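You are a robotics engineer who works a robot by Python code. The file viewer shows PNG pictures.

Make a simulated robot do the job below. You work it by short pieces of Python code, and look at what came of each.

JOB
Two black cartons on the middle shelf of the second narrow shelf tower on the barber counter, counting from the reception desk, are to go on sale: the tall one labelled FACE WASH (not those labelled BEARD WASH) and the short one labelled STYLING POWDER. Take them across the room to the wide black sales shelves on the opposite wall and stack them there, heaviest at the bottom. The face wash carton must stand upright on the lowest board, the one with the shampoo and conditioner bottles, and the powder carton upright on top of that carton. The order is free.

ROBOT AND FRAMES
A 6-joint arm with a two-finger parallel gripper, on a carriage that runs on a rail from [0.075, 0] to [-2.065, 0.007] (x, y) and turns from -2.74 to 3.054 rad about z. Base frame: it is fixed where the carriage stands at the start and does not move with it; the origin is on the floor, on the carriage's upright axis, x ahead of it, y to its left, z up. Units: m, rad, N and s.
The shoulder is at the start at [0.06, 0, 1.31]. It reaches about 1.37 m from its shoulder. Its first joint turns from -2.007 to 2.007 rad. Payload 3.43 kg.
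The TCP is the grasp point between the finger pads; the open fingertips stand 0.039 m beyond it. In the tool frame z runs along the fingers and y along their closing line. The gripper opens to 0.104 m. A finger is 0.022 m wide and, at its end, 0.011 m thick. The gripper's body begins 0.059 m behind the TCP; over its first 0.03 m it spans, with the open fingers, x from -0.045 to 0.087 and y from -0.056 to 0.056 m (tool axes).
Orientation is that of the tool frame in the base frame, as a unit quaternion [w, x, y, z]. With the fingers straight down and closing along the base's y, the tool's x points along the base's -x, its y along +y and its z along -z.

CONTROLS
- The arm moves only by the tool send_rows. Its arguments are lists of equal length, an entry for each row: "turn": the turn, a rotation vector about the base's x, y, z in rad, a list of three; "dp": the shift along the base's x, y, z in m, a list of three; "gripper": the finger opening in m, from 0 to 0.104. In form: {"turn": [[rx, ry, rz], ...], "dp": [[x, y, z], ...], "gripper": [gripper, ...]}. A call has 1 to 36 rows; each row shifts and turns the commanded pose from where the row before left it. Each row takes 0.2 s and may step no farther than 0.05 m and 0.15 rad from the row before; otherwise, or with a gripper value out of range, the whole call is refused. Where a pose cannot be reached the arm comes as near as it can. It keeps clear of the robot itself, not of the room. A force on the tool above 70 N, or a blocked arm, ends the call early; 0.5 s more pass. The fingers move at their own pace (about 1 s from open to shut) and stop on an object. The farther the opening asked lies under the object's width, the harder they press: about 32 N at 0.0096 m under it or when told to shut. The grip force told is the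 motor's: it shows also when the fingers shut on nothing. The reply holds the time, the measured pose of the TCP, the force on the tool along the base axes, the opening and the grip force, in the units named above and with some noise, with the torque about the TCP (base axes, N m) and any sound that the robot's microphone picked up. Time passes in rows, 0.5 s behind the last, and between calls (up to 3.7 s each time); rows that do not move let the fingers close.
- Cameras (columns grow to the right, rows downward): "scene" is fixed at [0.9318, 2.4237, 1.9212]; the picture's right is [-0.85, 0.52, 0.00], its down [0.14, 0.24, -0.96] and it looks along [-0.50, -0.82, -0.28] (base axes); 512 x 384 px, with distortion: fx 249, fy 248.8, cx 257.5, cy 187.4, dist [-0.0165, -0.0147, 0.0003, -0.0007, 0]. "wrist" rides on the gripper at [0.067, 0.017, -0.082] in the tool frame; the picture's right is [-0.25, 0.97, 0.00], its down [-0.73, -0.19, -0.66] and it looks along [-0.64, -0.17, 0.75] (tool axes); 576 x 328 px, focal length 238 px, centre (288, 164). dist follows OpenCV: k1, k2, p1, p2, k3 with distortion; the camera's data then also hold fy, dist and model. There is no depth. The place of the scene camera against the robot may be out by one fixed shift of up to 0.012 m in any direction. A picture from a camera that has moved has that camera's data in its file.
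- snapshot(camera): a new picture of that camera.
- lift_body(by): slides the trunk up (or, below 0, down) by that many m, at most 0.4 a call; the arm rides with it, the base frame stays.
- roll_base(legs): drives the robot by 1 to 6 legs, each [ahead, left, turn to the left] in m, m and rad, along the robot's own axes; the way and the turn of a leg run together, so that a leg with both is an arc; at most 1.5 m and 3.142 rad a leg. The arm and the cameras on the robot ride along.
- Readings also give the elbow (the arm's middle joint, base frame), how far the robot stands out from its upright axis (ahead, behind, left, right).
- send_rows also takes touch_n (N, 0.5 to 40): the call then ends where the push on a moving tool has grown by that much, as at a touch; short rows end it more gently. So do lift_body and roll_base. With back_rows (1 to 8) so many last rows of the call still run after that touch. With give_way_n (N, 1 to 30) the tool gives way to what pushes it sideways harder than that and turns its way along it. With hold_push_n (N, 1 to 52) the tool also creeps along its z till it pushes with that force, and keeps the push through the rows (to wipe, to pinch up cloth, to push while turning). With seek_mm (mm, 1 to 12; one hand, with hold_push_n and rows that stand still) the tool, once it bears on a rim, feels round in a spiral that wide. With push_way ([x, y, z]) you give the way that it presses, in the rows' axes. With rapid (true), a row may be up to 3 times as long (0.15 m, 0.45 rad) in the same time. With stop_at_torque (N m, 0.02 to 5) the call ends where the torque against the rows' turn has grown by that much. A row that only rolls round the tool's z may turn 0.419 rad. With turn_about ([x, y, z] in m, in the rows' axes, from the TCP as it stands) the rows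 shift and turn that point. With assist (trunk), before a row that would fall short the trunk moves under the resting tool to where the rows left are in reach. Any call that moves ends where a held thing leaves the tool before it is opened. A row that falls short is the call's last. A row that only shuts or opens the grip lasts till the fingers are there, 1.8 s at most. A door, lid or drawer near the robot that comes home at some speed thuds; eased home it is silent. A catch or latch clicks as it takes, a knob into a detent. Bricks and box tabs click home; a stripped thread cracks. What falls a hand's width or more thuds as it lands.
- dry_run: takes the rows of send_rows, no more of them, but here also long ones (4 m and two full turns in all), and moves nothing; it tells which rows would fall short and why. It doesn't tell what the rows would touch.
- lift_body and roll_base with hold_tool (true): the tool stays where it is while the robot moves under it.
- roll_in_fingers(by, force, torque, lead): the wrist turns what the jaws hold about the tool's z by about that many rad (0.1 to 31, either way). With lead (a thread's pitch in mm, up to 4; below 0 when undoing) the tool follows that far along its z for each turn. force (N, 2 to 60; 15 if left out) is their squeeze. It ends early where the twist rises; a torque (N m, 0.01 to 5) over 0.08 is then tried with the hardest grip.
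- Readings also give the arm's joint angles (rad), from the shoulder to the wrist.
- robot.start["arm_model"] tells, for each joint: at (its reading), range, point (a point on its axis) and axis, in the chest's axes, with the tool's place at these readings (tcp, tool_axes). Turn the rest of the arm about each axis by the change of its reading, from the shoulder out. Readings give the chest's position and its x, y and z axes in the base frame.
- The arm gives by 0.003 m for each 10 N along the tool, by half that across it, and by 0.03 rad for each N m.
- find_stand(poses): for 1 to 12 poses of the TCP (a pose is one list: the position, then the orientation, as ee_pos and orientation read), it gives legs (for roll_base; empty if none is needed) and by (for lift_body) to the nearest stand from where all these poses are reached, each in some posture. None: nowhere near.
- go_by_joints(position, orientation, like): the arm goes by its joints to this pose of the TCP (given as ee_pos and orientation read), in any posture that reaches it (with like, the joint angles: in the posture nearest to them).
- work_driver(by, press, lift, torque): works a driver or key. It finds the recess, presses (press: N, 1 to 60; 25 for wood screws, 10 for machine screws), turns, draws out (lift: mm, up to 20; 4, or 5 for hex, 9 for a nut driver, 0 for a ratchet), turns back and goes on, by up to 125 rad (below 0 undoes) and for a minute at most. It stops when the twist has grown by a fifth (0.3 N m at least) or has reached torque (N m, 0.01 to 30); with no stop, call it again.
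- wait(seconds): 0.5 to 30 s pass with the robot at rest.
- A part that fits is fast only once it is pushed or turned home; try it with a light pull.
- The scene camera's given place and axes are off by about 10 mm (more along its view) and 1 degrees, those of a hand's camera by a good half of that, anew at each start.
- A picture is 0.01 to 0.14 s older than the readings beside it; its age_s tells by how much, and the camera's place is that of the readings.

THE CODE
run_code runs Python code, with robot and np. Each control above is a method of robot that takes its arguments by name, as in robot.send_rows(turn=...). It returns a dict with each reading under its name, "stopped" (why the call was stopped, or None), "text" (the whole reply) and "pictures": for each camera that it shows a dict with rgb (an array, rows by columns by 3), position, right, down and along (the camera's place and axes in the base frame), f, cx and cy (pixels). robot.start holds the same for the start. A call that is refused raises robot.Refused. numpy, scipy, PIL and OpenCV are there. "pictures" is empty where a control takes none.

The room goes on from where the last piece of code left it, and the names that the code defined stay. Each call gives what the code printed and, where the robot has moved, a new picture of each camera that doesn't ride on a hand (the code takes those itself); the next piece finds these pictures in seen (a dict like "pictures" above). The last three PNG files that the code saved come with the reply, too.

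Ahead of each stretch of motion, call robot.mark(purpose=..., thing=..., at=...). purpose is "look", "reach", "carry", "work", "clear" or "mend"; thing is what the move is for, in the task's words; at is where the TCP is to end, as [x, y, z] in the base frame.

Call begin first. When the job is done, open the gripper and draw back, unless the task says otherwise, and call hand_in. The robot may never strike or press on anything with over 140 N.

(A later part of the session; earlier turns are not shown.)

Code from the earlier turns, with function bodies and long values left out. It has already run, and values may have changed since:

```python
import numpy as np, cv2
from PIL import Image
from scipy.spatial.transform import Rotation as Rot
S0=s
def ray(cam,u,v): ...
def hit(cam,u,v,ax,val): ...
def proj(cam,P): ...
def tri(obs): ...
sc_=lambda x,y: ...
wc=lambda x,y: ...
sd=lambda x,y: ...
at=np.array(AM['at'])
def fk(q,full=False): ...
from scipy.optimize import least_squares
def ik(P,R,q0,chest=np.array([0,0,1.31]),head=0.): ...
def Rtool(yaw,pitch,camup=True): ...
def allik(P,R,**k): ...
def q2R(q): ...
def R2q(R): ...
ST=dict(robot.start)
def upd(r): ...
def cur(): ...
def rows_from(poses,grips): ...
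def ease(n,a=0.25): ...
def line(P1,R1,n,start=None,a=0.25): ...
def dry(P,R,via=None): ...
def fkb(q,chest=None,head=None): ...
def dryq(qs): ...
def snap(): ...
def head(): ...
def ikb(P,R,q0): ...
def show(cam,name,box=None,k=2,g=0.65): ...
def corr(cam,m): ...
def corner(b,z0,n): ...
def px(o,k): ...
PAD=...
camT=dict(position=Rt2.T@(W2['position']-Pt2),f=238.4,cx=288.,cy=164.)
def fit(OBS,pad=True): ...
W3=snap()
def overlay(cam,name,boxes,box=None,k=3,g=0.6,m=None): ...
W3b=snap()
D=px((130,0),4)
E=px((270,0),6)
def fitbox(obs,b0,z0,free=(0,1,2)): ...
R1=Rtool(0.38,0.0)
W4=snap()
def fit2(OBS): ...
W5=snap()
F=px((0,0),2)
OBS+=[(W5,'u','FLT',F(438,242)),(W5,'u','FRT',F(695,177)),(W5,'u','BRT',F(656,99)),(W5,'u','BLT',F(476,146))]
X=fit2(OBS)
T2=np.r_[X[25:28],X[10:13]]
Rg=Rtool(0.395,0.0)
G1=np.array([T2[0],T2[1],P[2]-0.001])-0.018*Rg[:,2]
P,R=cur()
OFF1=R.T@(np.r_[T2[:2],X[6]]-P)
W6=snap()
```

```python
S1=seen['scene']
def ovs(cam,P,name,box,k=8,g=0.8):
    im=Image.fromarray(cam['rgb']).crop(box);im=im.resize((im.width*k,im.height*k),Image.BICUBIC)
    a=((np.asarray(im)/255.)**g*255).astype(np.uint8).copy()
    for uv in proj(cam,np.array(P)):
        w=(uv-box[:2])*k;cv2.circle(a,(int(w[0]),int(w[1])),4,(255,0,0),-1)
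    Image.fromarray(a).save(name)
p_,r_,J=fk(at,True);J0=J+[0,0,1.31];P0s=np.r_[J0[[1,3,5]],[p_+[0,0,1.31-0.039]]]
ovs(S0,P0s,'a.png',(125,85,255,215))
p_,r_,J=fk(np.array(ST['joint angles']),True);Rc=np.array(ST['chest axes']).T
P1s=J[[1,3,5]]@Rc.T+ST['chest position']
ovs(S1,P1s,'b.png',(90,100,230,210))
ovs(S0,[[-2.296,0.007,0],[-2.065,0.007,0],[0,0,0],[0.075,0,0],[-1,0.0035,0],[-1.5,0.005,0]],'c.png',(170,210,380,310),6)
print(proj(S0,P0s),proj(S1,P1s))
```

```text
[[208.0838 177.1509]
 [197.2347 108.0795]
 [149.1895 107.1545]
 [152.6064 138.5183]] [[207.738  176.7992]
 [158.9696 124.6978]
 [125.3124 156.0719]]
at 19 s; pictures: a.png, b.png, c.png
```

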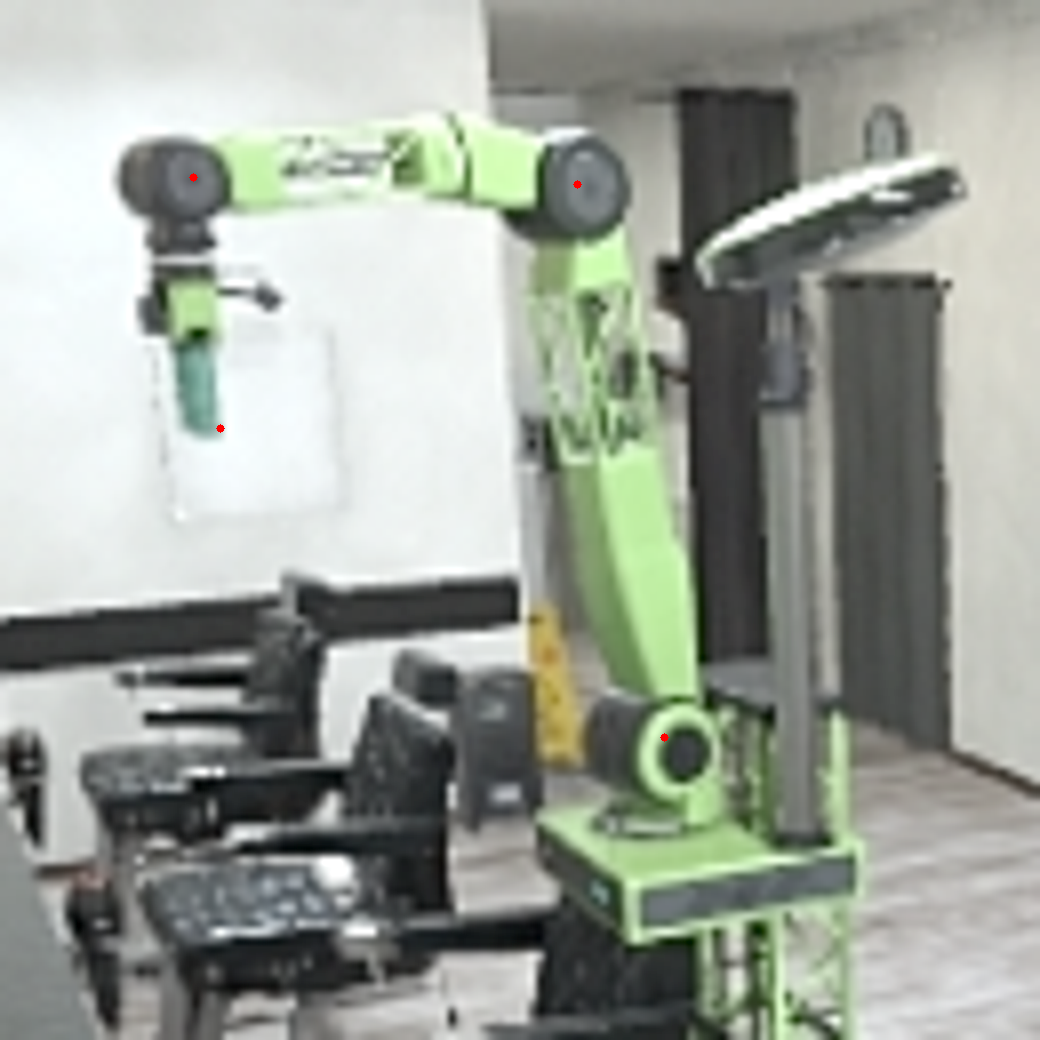

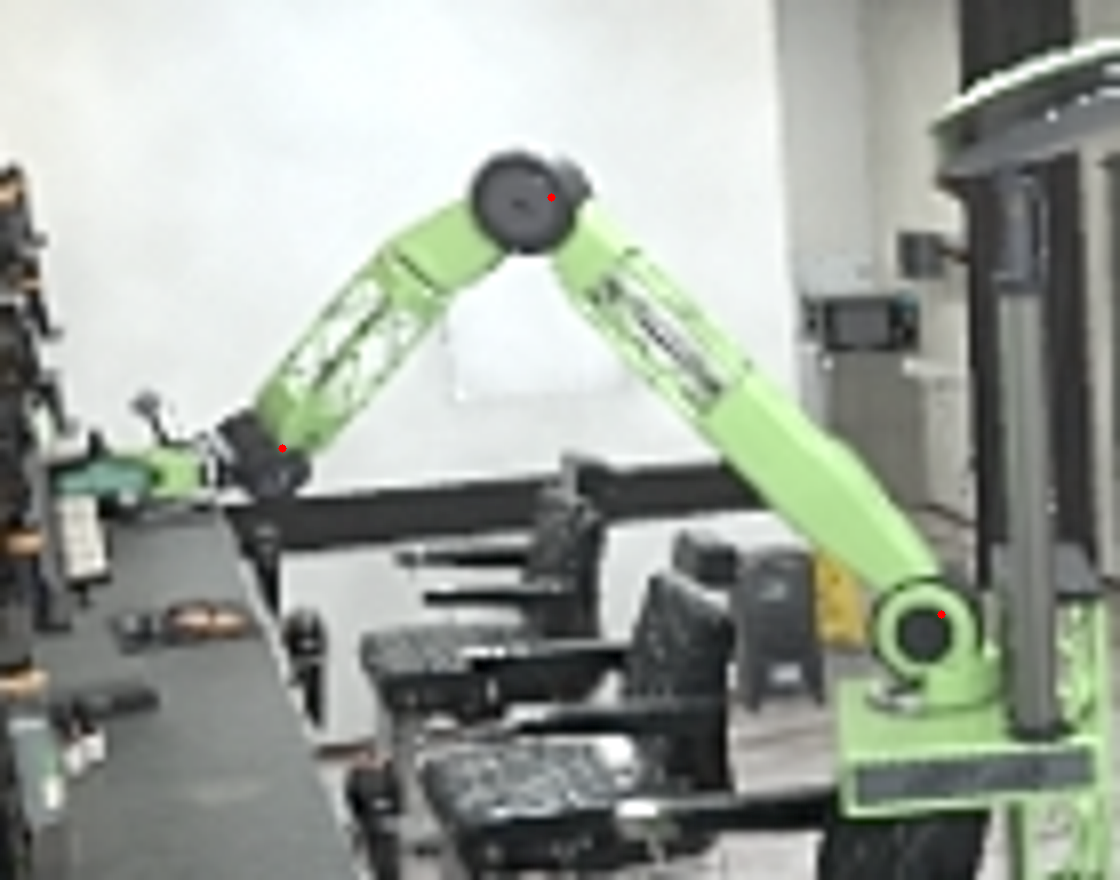

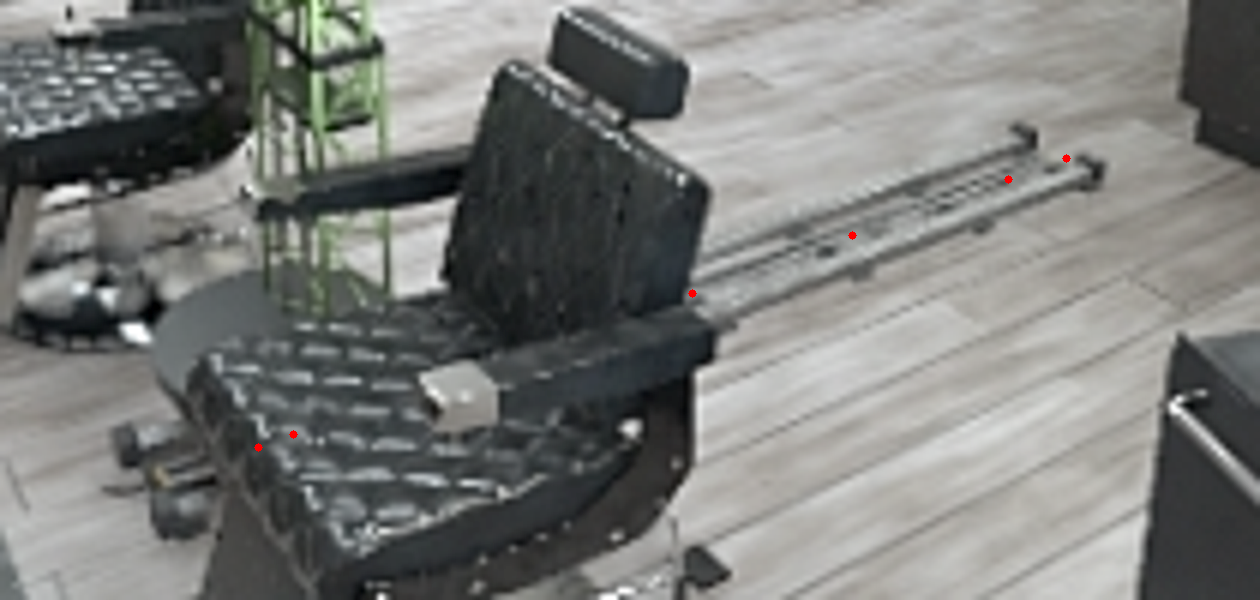

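```python
robot.mark(purpose='carry',thing='FACE WASH carton',at=[-2.26,0.87,1.545])
h=head();d=0.9
r=upd(robot.roll_base(legs=[[-d*np.cos(h),d*np.sin(h),1.0]]))
```

```text
t: 23.7
ee_pos: [-0.0065, 0.7007, 1.5455]
orientation: [-0.46, 0.538, 0.459, 0.537]
ft_force: [0.8, -0.1, -2.3]
wrist_torque: [-0.03, 0.03, 0.01]
gripper_width: 0.048
grip_force: 25.5
joint angles: [0.117, 0.62, 0.0, 1.752, 2.168, 1.072, 0.614]
elbow: [-0.3304, 0.2902, 1.8442]
trunk travel left (down, up): [-0.925, 0.065]
robot x, y, heading: [-0.7381, -0.0015, 0.718]
stands out: [1.056, 1.258, 1.129, 0.79]
chest position: [-0.7397, 0.0023, 1.3113]
chest axes: [[0.7535, 0.6574, 0.0], [-0.6574, 0.7535, 0.0001], [0.0001, 0.0, 1.0]]
cut short: leg 1
at 24 s; pictures: scene
```

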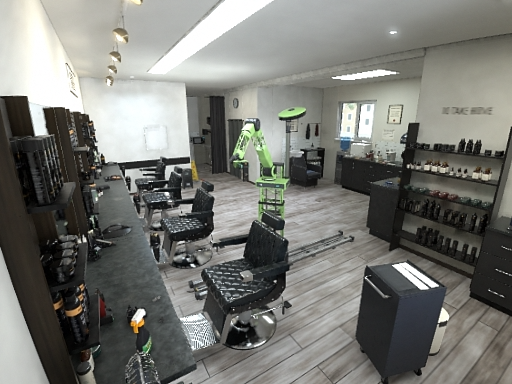

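```python
def leg(x1,h1):
    x0=ST['chest position'][0];h0=head();th=h1-h0;D_=x1-x0
    k=1 if abs(th)<1e-4 else np.sin(th/2)/(th/2)
    a=-0.0034-th/2-h0
    return [D_/k*np.cos(a),D_/k*np.sin(a),th]
robot.mark(purpose='carry',thing='FACE WASH carton',at=[-2.26,0.87,1.545])
r=upd(robot.roll_base(legs=[leg(-1.75,2.05)]))
V0=snap();show(V0,'a.png')
```

```text
t: 29.5
ee_pos: [-2.2808, 0.8514, 1.5473]
orientation: [0.697, -0.12, -0.697, -0.12]
ft_force: [-0.1, 0.3, -2.8]
wrist_torque: [-0.01, -0.04, -0.04]
gripper_width: 0.048
grip_force: 25.3
joint angles: [0.117, 0.62, 0.0, 1.752, 2.168, 1.072, 0.614]
elbow: [-1.9342, 0.4569, 1.8451]
trunk travel left (down, up): [-0.925, 0.065]
robot x, y, heading: [-1.7284, 0.0071, 2.109]
stands out: [1.056, 1.161, 0.559, 1.808]
chest position: [-1.724, 0.0065, 1.3106]
chest axes: [[-0.5124, 0.8588, 0.0], [-0.8588, -0.5124, 0.0001], [0.0001, 0.0001, 1.0]]
cut short: leg 1
at 29 s; pictures: scene, a.png
```

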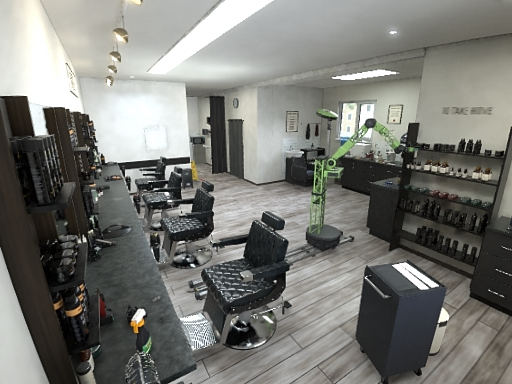

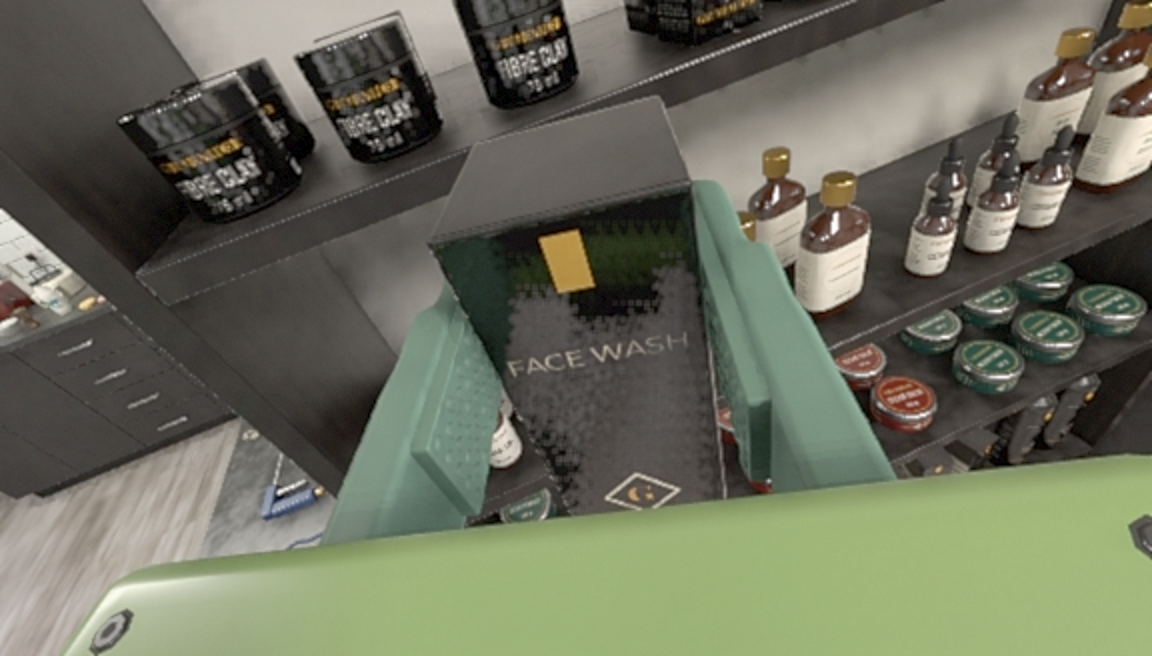

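```python
S2=seen['scene']
cv=corr(V0,X[:6])
Sc=dict(S0);Sc['cx']=S0['cx']-1.8;Sc['cy']=S0['cy']+0.3
print(tri([(cv,*F(135,275)),(Sc,370+250/7,110+263/7)]))
for z in (1.50,1.53,1.55):
    print(z,[hit(cv,*F(*uv),2,z) for uv in((135,275),(470,148),(650,78),(860,0))])
show(S2,'a.png',(340,100,500,290),7,0.6)
```

```text
(array([-2.4956,  0.6426,  1.5298]), [array([-4.8, -0. ]), array([0.3, 0.2])])
1.5 [array([-2.5928,  0.583 ,  1.5   ]), array([-2.5849,  0.8484,  1.5   ]), array([-2.5846,  1.0023,  1.5   ]), array([-2.5752,  1.1868,  1.5   ])]
1.53 [array([-2.4884,  0.6511,  1.53  ]), array([-2.4826,  0.8463,  1.53  ]), array([-2.4824,  0.9594,  1.53  ]), array([-2.4755,  1.095 ,  1.53  ])]
1.55 [array([-2.4189,  0.6965,  1.55  ]), array([-2.4144,  0.8448,  1.55  ]), array([-2.4143,  0.9308,  1.55  ]), array([-2.409 ,  1.0339,  1.55  ])]
at 29 s; pictures: a.png
```

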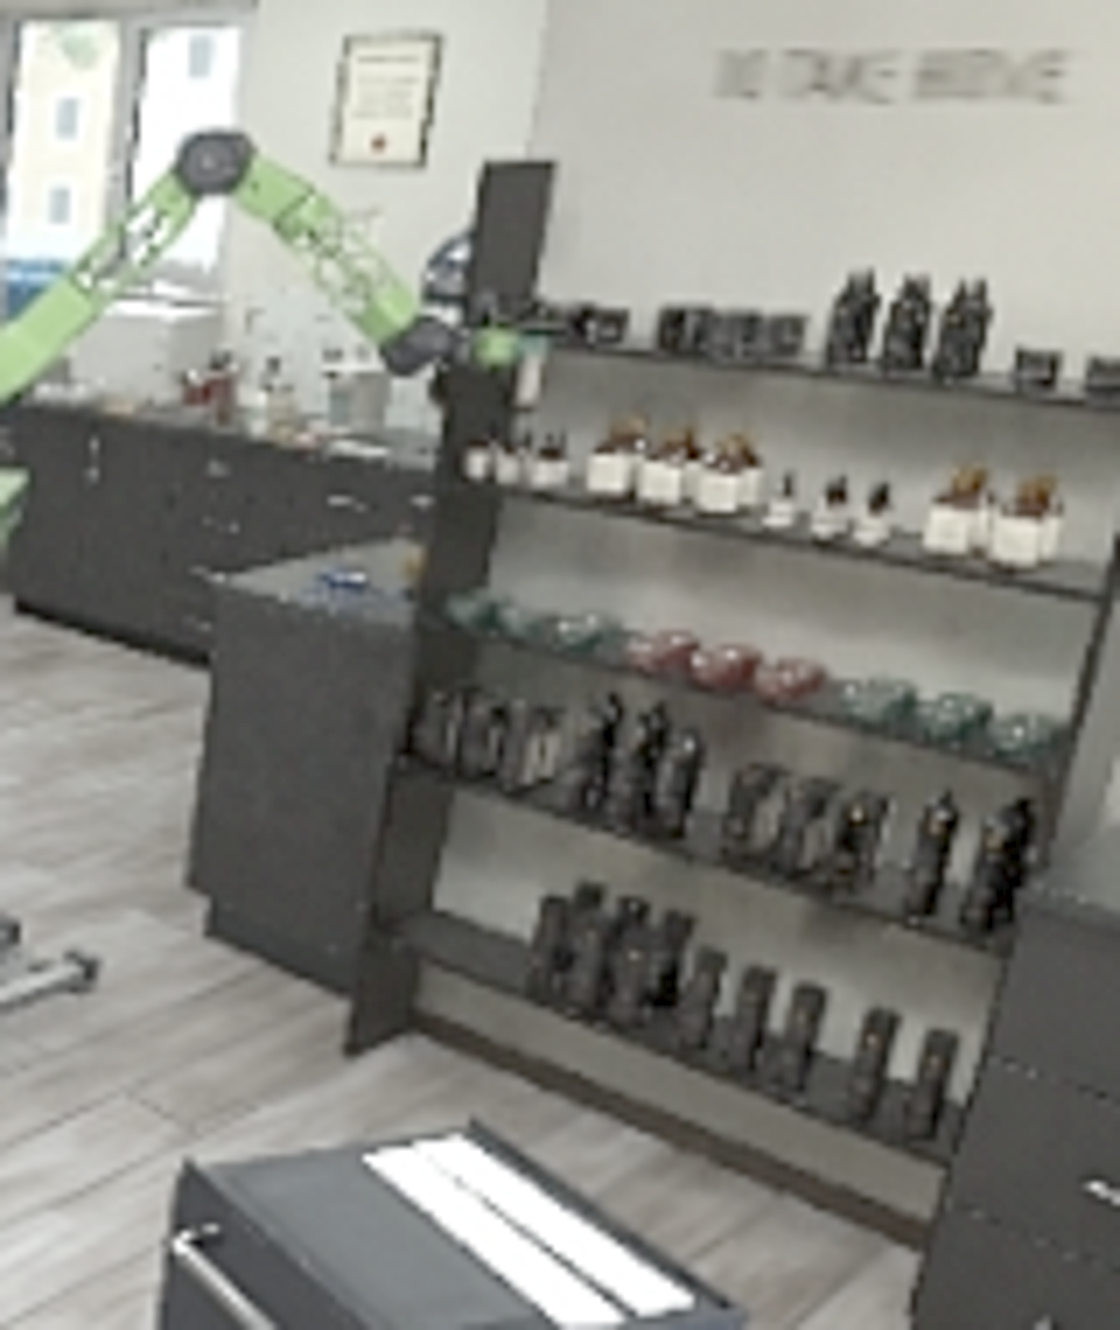

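```python
robot.mark(purpose='carry',thing='FACE WASH carton',at=[-2.28,0.85,0.747])
r=upd(robot.lift_body(by=-0.4))
V1=snap();show(V1,'a.png')
if r['stopped'] is None:
    r=upd(robot.lift_body(by=-0.4))
    V2=snap();show(V2,'b.png')
```

```text
t: 34.8
ee_pos: [-2.2806, 0.8509, 1.1476]
orientation: [0.697, -0.119, -0.697, -0.118]
ft_force: [0.3, 1.1, -2.0]
wrist_torque: [-0.02, -0.06, 0.0]
gripper_width: 0.048
grip_force: 25.8
joint angles: [0.117, 0.621, 0.0, 1.754, 2.169, 1.073, 0.613]
elbow: [-1.9327, 0.4581, 1.4468]
trunk travel left (down, up): [-0.525, 0.465]
robot x, y, heading: [-1.7287, 0.0071, 2.109]
stands out: [1.056, 1.162, 0.559, 1.808]
chest position: [-1.7235, 0.0069, 0.9119]
chest axes: [[-0.5126, 0.8586, -0.0001], [-0.8586, -0.5126, 0.0], [-0.0001, 0.0001, 1.0]]
t: 40.3
ee_pos: [-2.2804, 0.8518, 0.7468]
orientation: [0.697, -0.119, -0.697, -0.118]
ft_force: [-0.2, 0.0, -3.3]
wrist_torque: [0.01, -0.03, -0.01]
gripper_width: 0.048
grip_force: 25.4
joint angles: [0.119, 0.62, 0.0, 1.754, 2.168, 1.073, 0.614]
elbow: [-1.9314, 0.457, 1.0453]
trunk travel left (down, up): [-0.125, 0.865]
robot x, y, heading: [-1.7287, 0.0071, 2.109]
stands out: [1.055, 1.162, 0.559, 1.808]
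chest position: [-1.7245, 0.0063, 0.5105]
chest axes: [[-0.5126, 0.8586, -0.0001], [-0.8586, -0.5126, 0.0], [-0.0001, 0.0001, 1.0]]
at 40 s; pictures: scene, a.png, b.png
```

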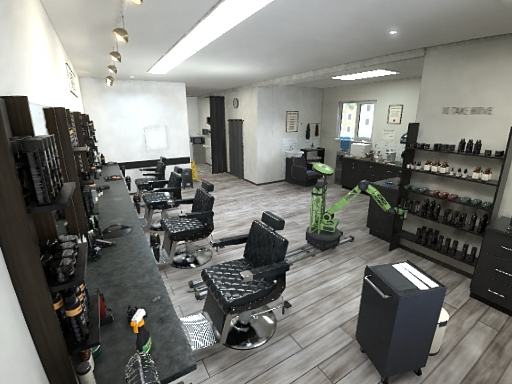

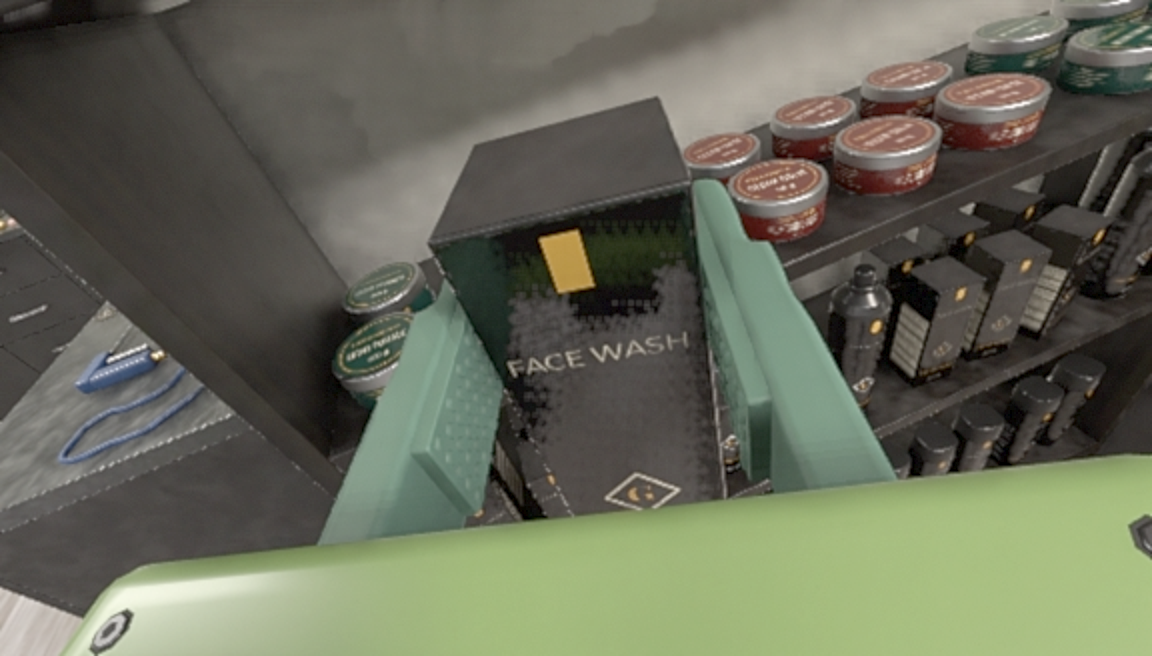

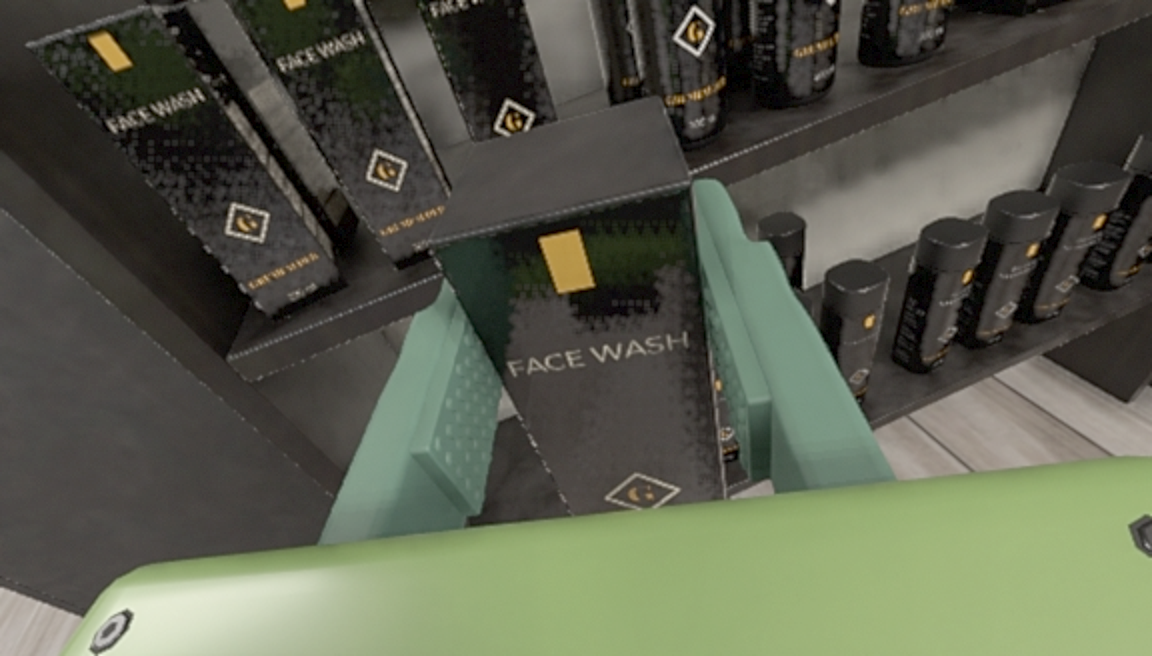

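```python
show(V2,'a.png',(340,60,576,250),5,0.55)
show(V1,'b.png',(370,40,576,250),5,0.55)
show(V2,'c.png',(90,110,300,280),5,0.55)
```

```text
at 40 s; pictures: a.png, b.png, c.png
```

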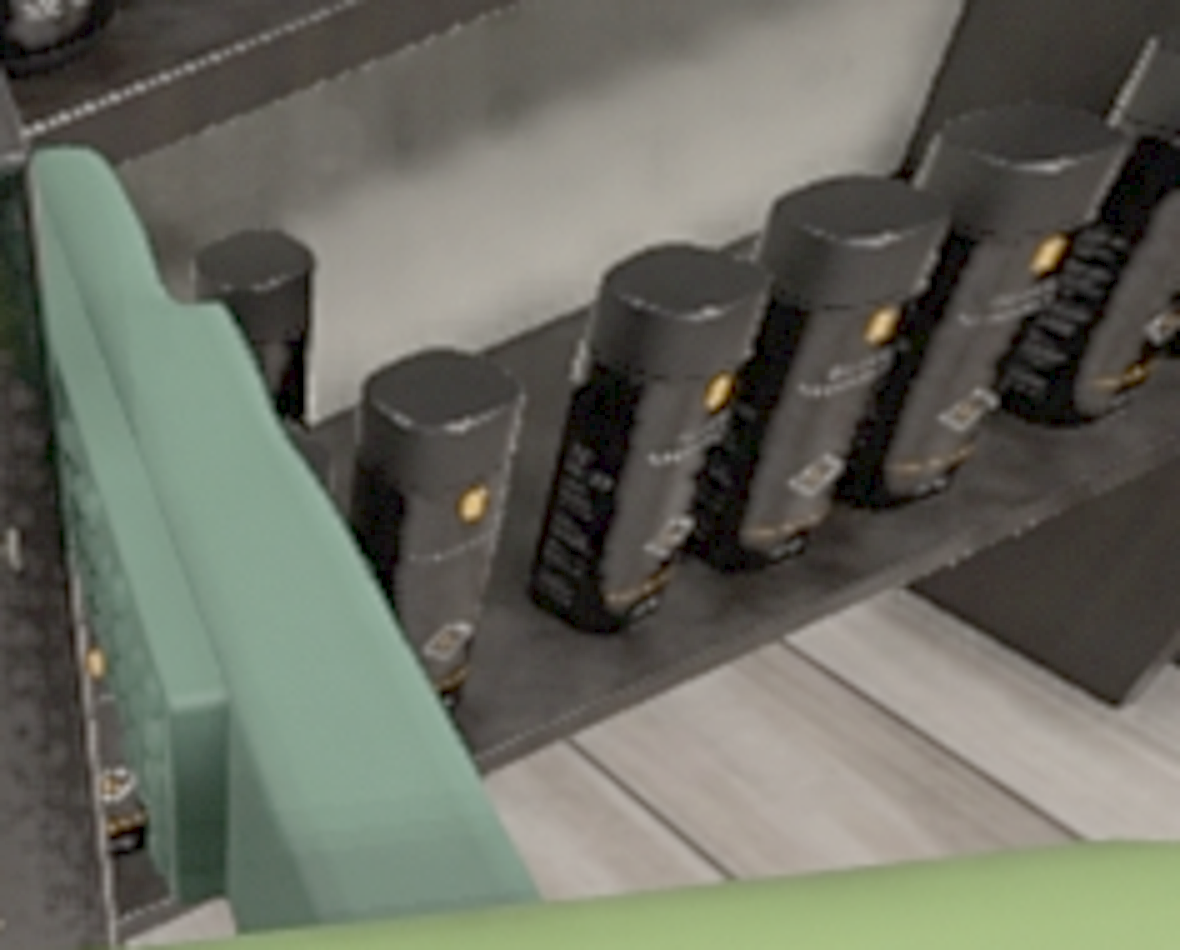

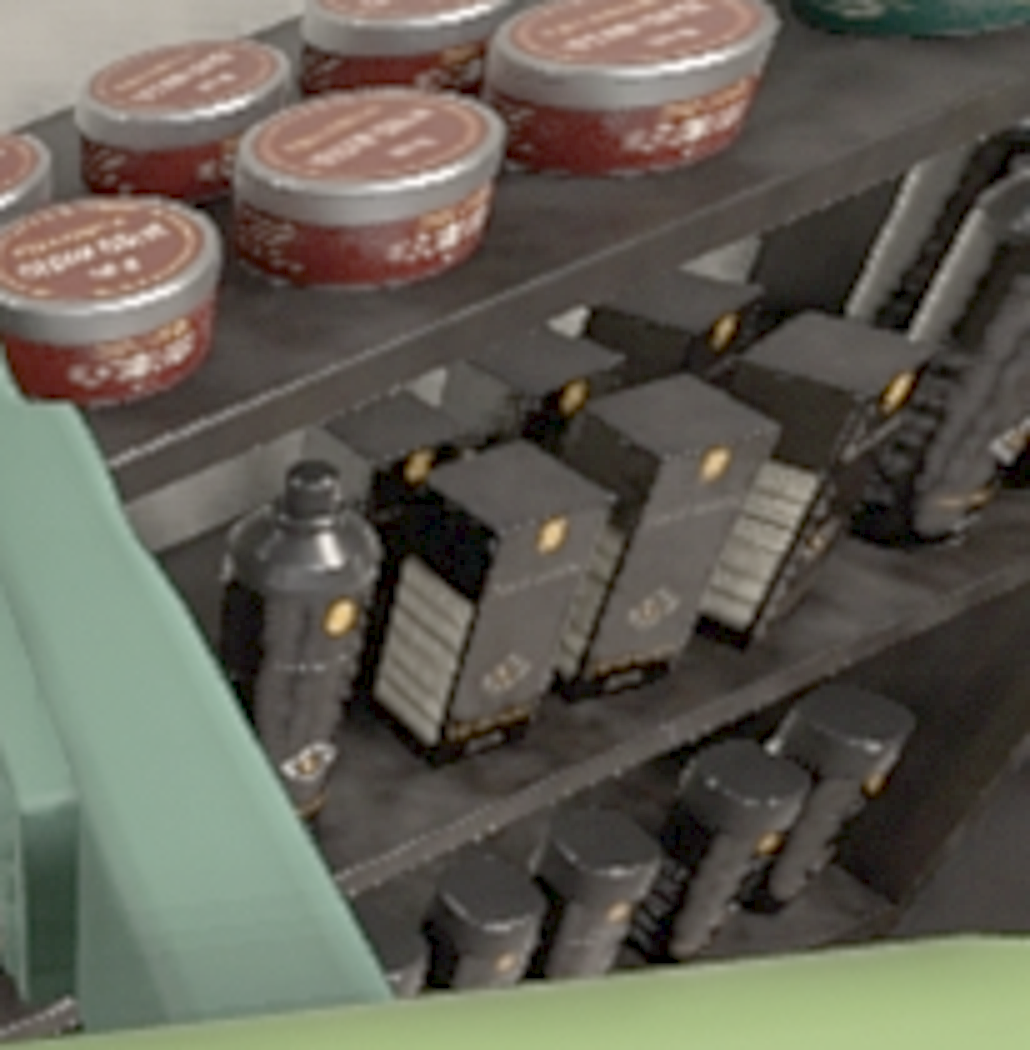

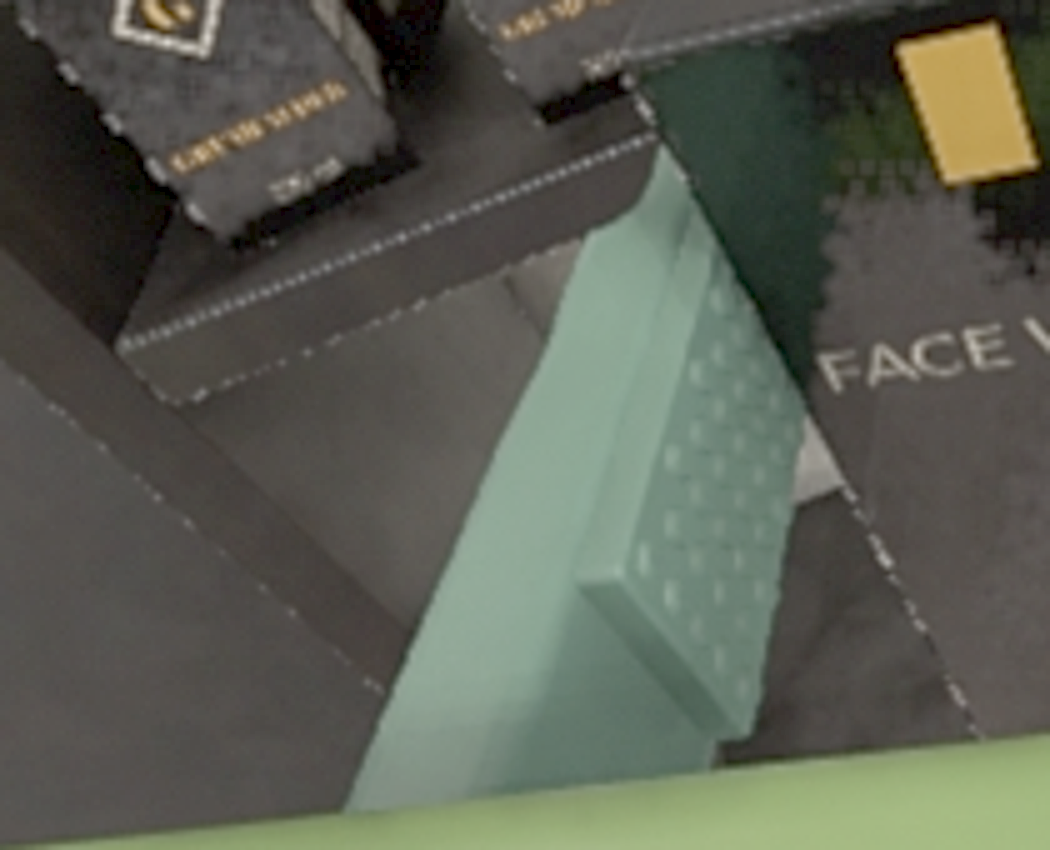

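```python
a_=px((340,60),5);b_=px((370,40),5);c_=px((90,110),5)
v0,v1,v2=[corr(v,X[:6]) for v in(V0,V1,V2)]
L=[(v2,1,a_(25,133)),(v2,1,a_(355,2)),(v2,1,c_(120,348)),(v2,1,c_(650,135)),(v1,1,b_(340,893)),(v1,1,b_(700,705)),(v1,1,b_(1000,558)),(v1,1,b_(5,1032)),
(v2,0,a_(475,757)),(v2,0,a_(945,555)),(v2,0,a_(1170,452)),(v2,0,a_(120,920)),(v1,0,b_(890,905)),
(v1,2,b_(110,468)),(v1,2,b_(600,258)),(v0,2,F(905,450)),(v0,2,F(1150,338)),(v0,4,F(135,275)),(v0,4,F(470,148)),(v0,4,F(650,78)),(v0,4,F(860,0))]
def fl(x):
    x0,k=x[:2];r=[]
    for cam,i,uv in L:
        ends=proj(cam,[[x0+k*(y-0.85),y,x[2+i]] for y in(0.75,1.1)])
        d=ends[1]-ends[0];d/=np.linalg.norm(d);e=uv-ends[0]
        r.append(d[0]*e[1]-d[1]*e[0])
    return np.r_[r,x[5]-1.25]
s=least_squares(fl,[-2.48,0,0.3,0.68,0.98,1.25,1.53]);print(s.x,s.fun.round(1))
xf,kf,zb=s.x[:3]
print('right post foot',hit(v2,*a_(1120,708),2,0))
print('left corner board 2',hit(v2,*c_(118,348),2,s.x[3]),'under',hit(v2,*c_(170,405),0,xf))
print('back edge',hit(v2,*a_(320,422),2,zb),hit(v2,*a_(580,312),2,zb),hit(v2,*c_(820,497),2,zb))
print('bottle foot',hit(v2,*a_(128,853),2,zb))
for q in((345,930),(325,925)): print('first bottle (scene)',hit(Sc,370+q[0]/7,110+q[1]/7,0,xf-0.04))
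```

```text
[-2.4566  0.0095  0.2883  0.6764  0.9754  1.25    1.5377] [-0.2  0.2 -0.4 -0.3  3.8 -0.2 -1.8  1.1 -1.2  1.3  1.3 -1.2  0.   0.8
  0.5 -2.5 -1.4 -1.1  0.1 -0.2  1.3  0. ]
right post foot [-2.4464  1.6754  0.    ]
left corner board 2 [-2.4596  0.6702  0.6764] under [-2.4566  0.6708  0.659 ]
back edge [-2.6925  1.2558  0.2883] [-2.6891  1.4417  0.2883] [-2.6959  0.75    0.2883]
bottle foot [-2.4861  0.9918  0.2883]
first bottle (scene) [-2.4966  1.0259  0.2973]
first bottle (scene) [-2.4966  0.9893  0.2915]
at 40 s; pictures: none, as the robot has not moved
```

```python
def bez(ctrl,R1,n,rot_end=1.0,a=0.25):
    P,R=cur();cp=np.array([P]+[np.array(c,float) for c in ctrl]);m=len(cp)-1
    from math import comb
    t=np.linspace(0,1,400)
    Bz=sum(comb(m,i)*(t**i*(1-t)**(m-i))[:,None]*cp[i] for i in range(m+1))
    sl=np.r_[0,np.cumsum(np.linalg.norm(np.diff(Bz,axis=0),axis=1))];sl/=sl[-1]
    rv=Rot.from_matrix(R1@R.T).as_rotvec();out=[]
    for s_ in ease(n,a):
        p=np.array([np.interp(s_,sl,Bz[:,k]) for k in range(3)])
        w=min(1,s_/rot_end); w=w if rot_end==1 else np.sin(w*np.pi/2)
        out.append((p,Rot.from_rotvec(rv*w).as_matrix()@R))
    return out
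Rp=Rtool(np.pi,0.0)
TB=np.array([-2.54,0.82,zb])
PL1=TB-Rp@OFF1;print(PL1)
H=PL1+[0,0,0.028]
ps=bez([[-2.28,0.825,0.45],[-2.30,0.82,H[2]],H],Rp,18,0.7)
for p,_ in ps: print(p)
rw=rows_from(ps,0.040)
t=robot.dry_run(**rw)['text'];print(t)
if t.startswith('every'):
    robot.mark(purpose='carry',thing='FACE WASH carton',at=PL1.tolist())
    r=upd(robot.send_rows(**rw))
    V3=snap();show(V3,'a.png')
```

```text
[-2.5216  0.8192  0.4109]
[-2.2804  0.8513  0.7411]
[-2.2804  0.8498  0.7246]
[-2.2806  0.8475  0.6994]
[-2.281   0.8446  0.6685]
[-2.282   0.8415  0.6356]
[-2.2839  0.8384  0.6028]
[-2.2872  0.8352  0.57  ]
[-2.2929  0.8319  0.5377]
[-2.3029  0.8286  0.5064]
[-2.3203  0.8254  0.4786]
[-2.3463  0.8229  0.4588]
[-2.3774  0.8213  0.4479]
[-2.41    0.8204  0.4426]
[-2.4429  0.8198  0.4401]
[-2.474   0.8195  0.4392]
[-2.4993  0.8193  0.4389]
[-2.5158  0.8193  0.4389]
[-2.5216  0.8192  0.4389]
rows 18 max step 0.033 0.0463
every row is in reach
t: 44.4
ee_pos: [-2.5194, 0.8187, 0.4384]
orientation: [-0.706, 0.002, 0.708, 0.002]
ft_force: [-0.8, -0.2, -2.8]
wrist_torque: [0.02, -0.03, 0.02]
gripper_width: 0.048
grip_force: 25.6
joint angles: [-0.089, 1.093, 0.0, 1.431, 2.107, 1.222, 0.522]
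elbow: [-2.1281, 0.5709, 0.7868]
joints allow a turn about the tool's z of: [2.443, -3.491]
trunk travel left (down, up): [-0.125, 0.865]
robot x, y, heading: [-1.7287, 0.007, 2.109]
stands out: [1.15, 1.162, 0.559, 1.808]
chest position: [-1.7245, 0.0063, 0.5105]
chest axes: [[-0.5125, 0.8587, -0.0001], [-0.8587, -0.5125, 0.0], [-0.0001, 0.0001, 1.0]]
at 44 s; pictures: scene, a.png
```

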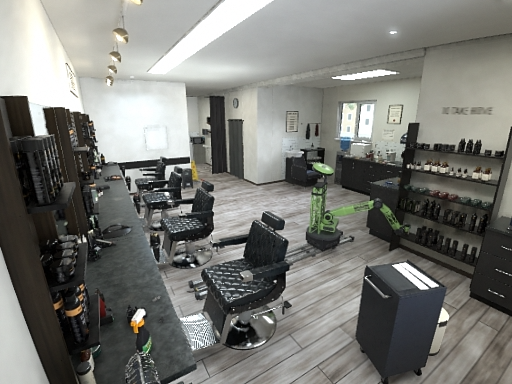

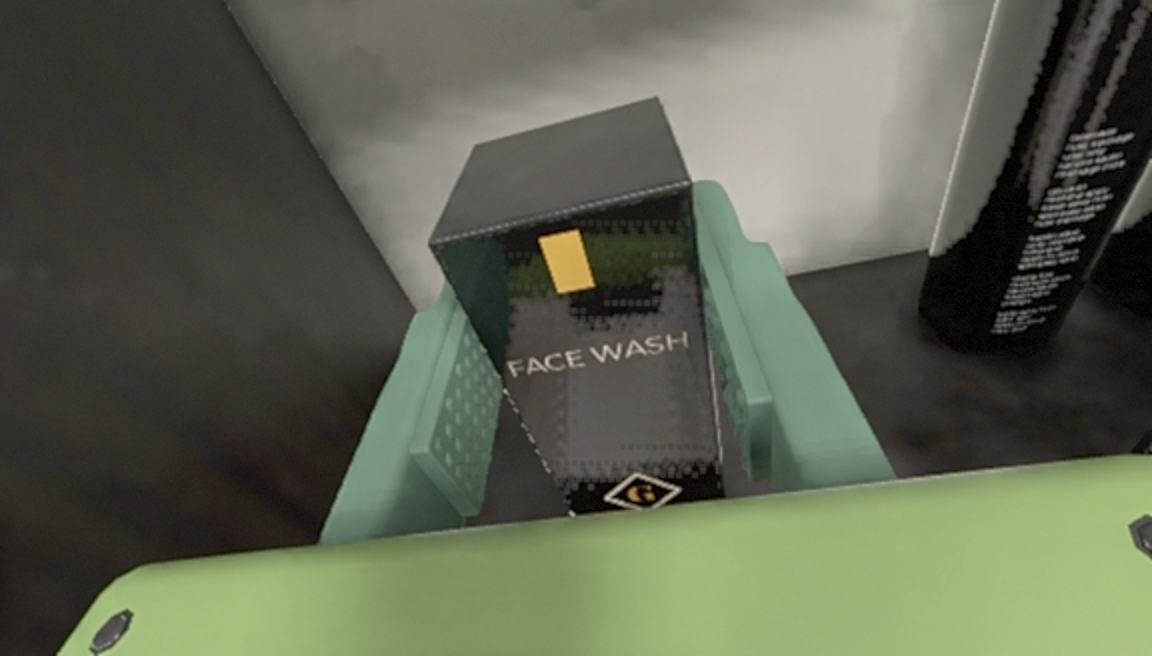

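```python
robot.mark(purpose='carry',thing='FACE WASH carton',at=PL1.tolist())
dz=[0.004]*4+[0.002]*2+[0.001]*22
r=upd(robot.send_rows(turn=[[0,0,0]]*len(dz),dp=[[0,0,-d] for d in dz],gripper=[0.040]*len(dz),touch_n=2.5))
V4=snap();show(V4,'a.png')
```

```text
t: 46.2
ee_pos: [-2.5211, 0.8197, 0.4211]
orientation: [0.707, 0.001, -0.707, -0.001]
ft_force: [-0.1, 0.2, -0.2]
wrist_torque: [0.09, 0.01, -0.02]
gripper_width: 0.048
grip_force: 25.7
joint angles: [-0.089, 1.115, 0.0, 1.421, 2.112, 1.229, 0.51]
elbow: [-2.1329, 0.5752, 0.7733]
joints allow a turn about the tool's z of: [2.443, -3.491]
trunk travel left (down, up): [-0.126, 0.864]
robot x, y, heading: [-1.7287, 0.0071, 2.109]
stands out: [1.152, 1.162, 0.559, 1.808]
chest position: [-1.7245, 0.0063, 0.5105]
chest axes: [[-0.5126, 0.8586, 0.0], [-0.8586, -0.5126, 0.0], [0.0, 0.0, 1.0]]
stopped in row 7: the force on the tool changed by as much as was asked; the commanded pose now lies on the row's line, as far along as the tool got
at 46 s; pictures: scene, a.png
```

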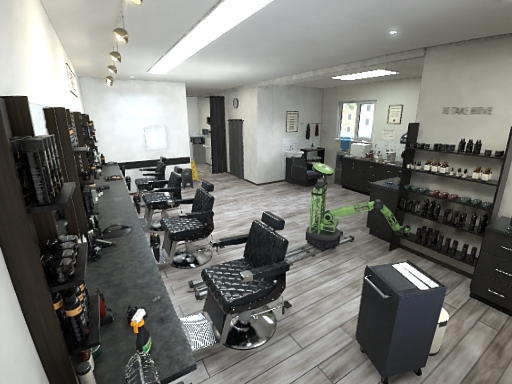

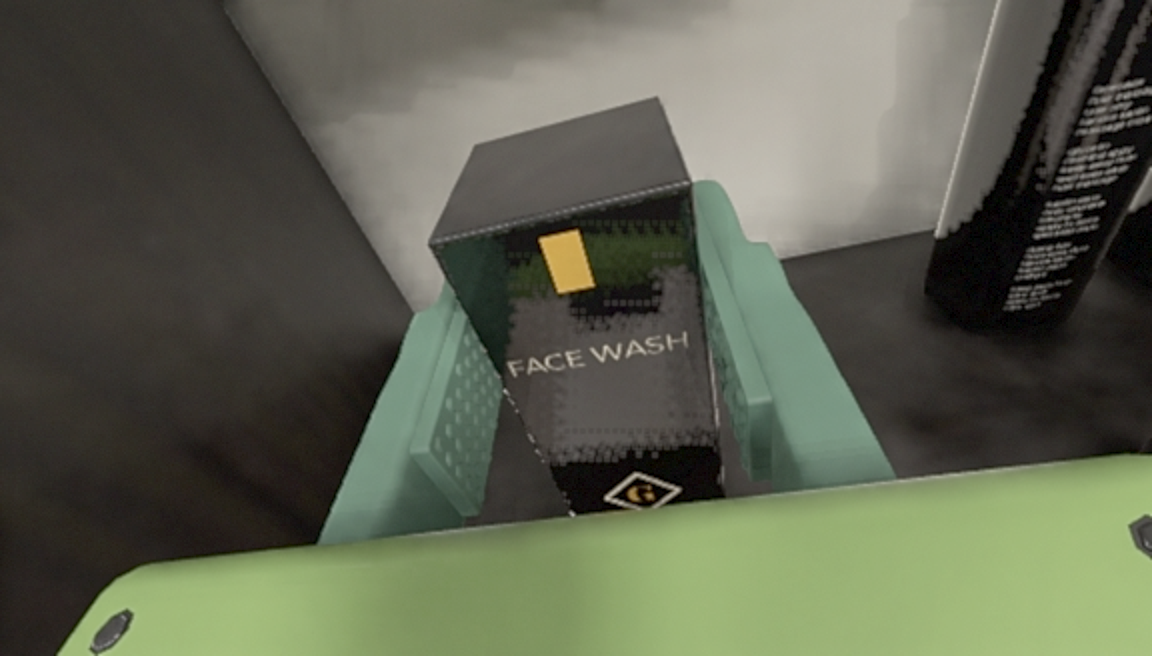

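```python
r=upd(robot.wait(seconds=0.5))
P,R=cur();PLACED=P+R@OFF1;print('base centre',PLACED)
if r['ft_force'][2]>-1.2:
    robot.mark(purpose='clear',thing='FACE WASH carton',at=(P+[0.15,0,0.04]).tolist())
    ps=[(P,R)]*2+bez([P+[0.09,0,0],P+[0.15,0,0.04]],R,8)
    r=upd(robot.send_rows(**rows_from(ps,[0.058,0.072]+[0.072]*8)))
    V5=snap()
    TS=np.r_[PLACED[:2],np.pi,T2[3:]]
    overlay(V5,'a.png',[(TS,PLACED[2])],None,2)
```

```text
t: 46.8
ee_pos: [-2.5211, 0.8196, 0.4211]
orientation: [0.707, 0.0, -0.707, -0.001]
ft_force: [-0.4, 0.5, -0.4]
mean force: [-0.4, 0.14, -0.7]
wrist_torque: [0.07, 0.03, -0.02]
gripper_width: 0.048
grip_force: 25.7
joint angles: [-0.089, 1.115, 0.0, 1.421, 2.112, 1.229, 0.508]
elbow: [-2.1329, 0.5752, 0.7733]
trunk travel left (down, up): [-0.126, 0.864]
robot x, y, heading: [-1.7287, 0.0071, 2.109]
stands out: [1.152, 1.162, 0.559, 1.808]
chest position: [-1.7245, 0.0063, 0.5105]
chest axes: [[-0.5126, 0.8586, 0.0], [-0.8586, -0.5126, 0.0], [0.0, 0.0, 1.0]]
base centre [-2.5395  0.8206  0.2986]
rows 10 max step 0.0238 0.0
t: 49.6
ee_pos: [-2.3713, 0.8191, 0.4633]
orientation: [0.707, -0.002, -0.707, -0.002]
ft_force: [0.4, 0.0, 0.1]
wrist_torque: [-0.01, 0.02, 0.0]
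gripper_width: 0.0716
grip_force: 0.0
joint angles: [0.052, 0.995, 0.0, 1.66, 2.011, 1.349, 0.436]
elbow: [-2.0379, 0.5889, 0.8476]
joints allow a turn about the tool's z of: [2.443, -3.316]
trunk travel left (down, up): [-0.126, 0.864]
robot x, y, heading: [-1.7287, 0.0071, 2.109]
stands out: [1.087, 1.162, 0.559, 1.808]
chest position: [-1.7245, 0.0062, 0.5105]
chest axes: [[-0.5126, 0.8586, 0.0], [-0.8586, -0.5126, 0.0], [0.0, 0.0, 1.0]]
at 50 s; pictures: scene, a.png
```

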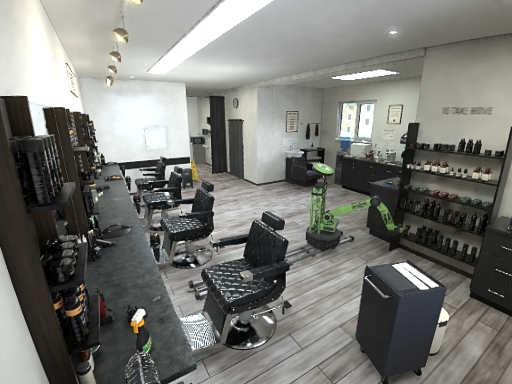

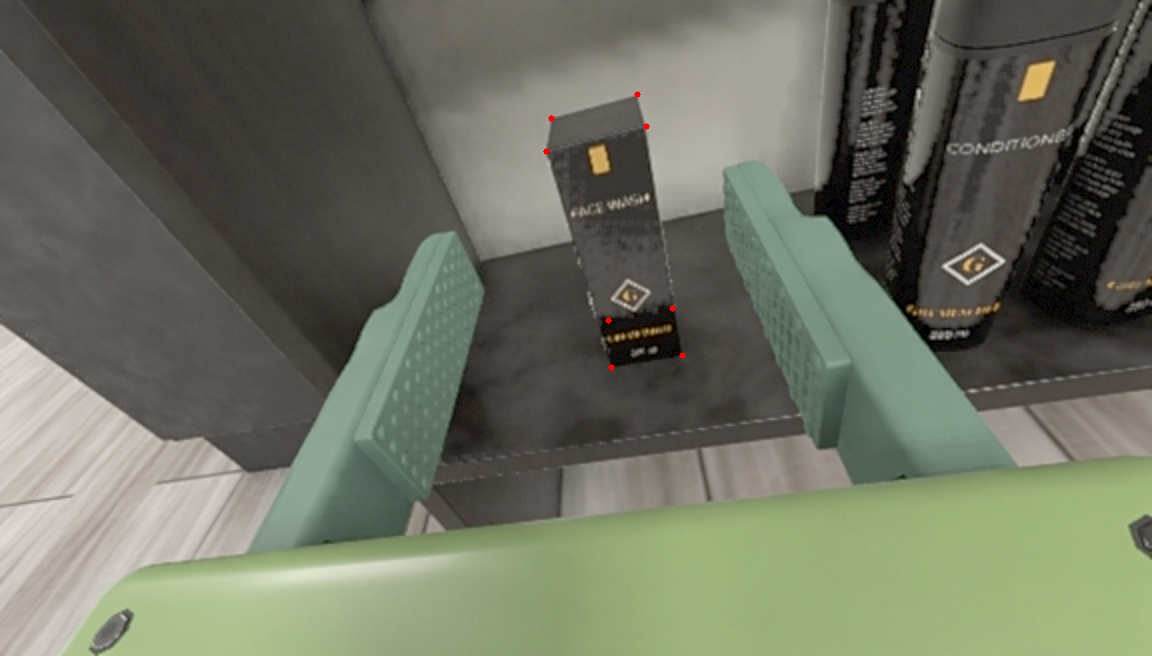

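```python
PW=X[13:19].copy();ZS=X[6]
pitch=np.radians(18)
R2=Rtool(PW[2],pitch)
d2=np.array([np.cos(PW[2]),np.sin(PW[2]),0])
G2=np.r_[PW[:2],ZS+0.044]-0.010*d2
PRE2=G2-0.19*d2+[0,0,0.06]
h_t=-0.25;ch_t=np.array([-0.01,0,1.3105])
Rz=lambda a:Rot.from_euler('z',a).as_matrix()
rel=Rz(-h_t)@(PRE2-ch_t);Rrel=Rz(-h_t)@R2
print(PRE2,rel,ik(PRE2,R2,ST['joint angles'],chest=ch_t,head=h_t),ik(G2,R2,ST['joint angles'],chest=ch_t,head=h_t))
Pn=np.array(ST['chest position'])+Rz(head())@rel;Rn=Rz(head())@Rrel
print(Pn)
P,R=cur()
ps=bez([[-2.28,0.81,0.50],Pn],Rn,12)
rw=rows_from(ps,0.072)
t=robot.dry_run(**rw)['text'];print(t)
assert t.startswith('every')
robot.mark(purpose='reach',thing='STYLING POWDER carton',at=PRE2.tolist())
r=upd(robot.send_rows(**rw))
for i in range(2):
    assert r['stopped'] is None
    r=robot.lift_body(by=0.4)
upd(r)
assert r['stopped'] is None
r=upd(robot.roll_base(legs=[leg(-0.80,0.80)]))
```

```text
[ 0.9249 -0.1749  1.5149] [0.9492 0.0618 0.2044] (array([0.1068, 0.5374, 0.    , 1.8355, 1.8703, 0.8667, 0.7732]), np.float64(7.524753418525707e-11)) (array([-0.0592,  0.7449,  0.    ,  1.5375,  1.9396,  0.723 ,  0.8372]), np.float64(1.5073869464711604e-12))
[-2.2642  0.7895  0.7149]
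rows 12 max step 0.0292 0.0414
every row is in reach
t: 52.3
ee_pos: [-2.2647, 0.7896, 0.7153]
orientation: [-0.585, 0.106, 0.801, 0.074]
ft_force: [0.0, -0.6, 0.1]
wrist_torque: [-0.03, 0.0, -0.03]
gripper_width: 0.0716
grip_force: 0.0
joint angles: [0.106, 0.541, 0.0, 1.833, 1.866, 0.874, 0.778]
elbow: [-1.9187, 0.417, 1.078]
joints allow a turn about the tool's z of: [2.094, -3.665]
trunk travel left (down, up): [-0.126, 0.864]
robot x, y, heading: [-1.7287, 0.007, 2.109]
stands out: [1.008, 1.162, 0.559, 1.808]
chest position: [-1.7245, 0.0062, 0.5105]
chest axes: [[-0.5126, 0.8586, 0.0], [-0.8586, -0.5126, 0.0], [0.0, 0.0, 1.0]]
t: 63.2
ee_pos: [-2.2649, 0.7896, 1.513]
orientation: [-0.585, 0.105, 0.801, 0.073]
ft_force: [-0.4, 0.3, -0.6]
wrist_torque: [0.01, -0.02, 0.01]
gripper_width: 0.0716
grip_force: 0.0
joint angles: [0.106, 0.541, 0.0, 1.833, 1.866, 0.876, 0.777]
elbow: [-1.9194, 0.4169, 1.8763]
trunk travel left (down, up): [-0.926, 0.064]
robot x, y, heading: [-1.7287, 0.0071, 2.109]
stands out: [1.008, 1.162, 0.559, 1.808]
chest position: [-1.7244, 0.0061, 1.31]
chest axes: [[-0.5126, 0.8587, -0.0001], [-0.8587, -0.5126, 0.0], [-0.0001, 0.0001, 1.0]]
t: 69.0
ee_pos: [-0.1653, 0.7173, 1.5141]
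orientation: [-0.414, 0.577, 0.566, 0.419]
ft_force: [-0.5, -0.6, -0.6]
wrist_torque: [-0.01, 0.0, 0.01]
gripper_width: 0.0716
grip_force: 0.0
joint angles: [0.106, 0.541, 0.0, 1.833, 1.866, 0.876, 0.778]
elbow: [-0.4415, 0.2909, 1.8794]
trunk travel left (down, up): [-0.926, 0.064]
robot x, y, heading: [-0.7927, 0.0026, 0.782]
stands out: [1.007, 1.156, 1.158, 0.873]
chest position: [-0.7932, 0.0016, 1.3106]
chest axes: [[0.7091, 0.7051, 0.0001], [-0.7051, 0.7091, 0.0], [-0.0001, -0.0001, 1.0]]
cut short: leg 1
at 69 s; pictures: scene
```

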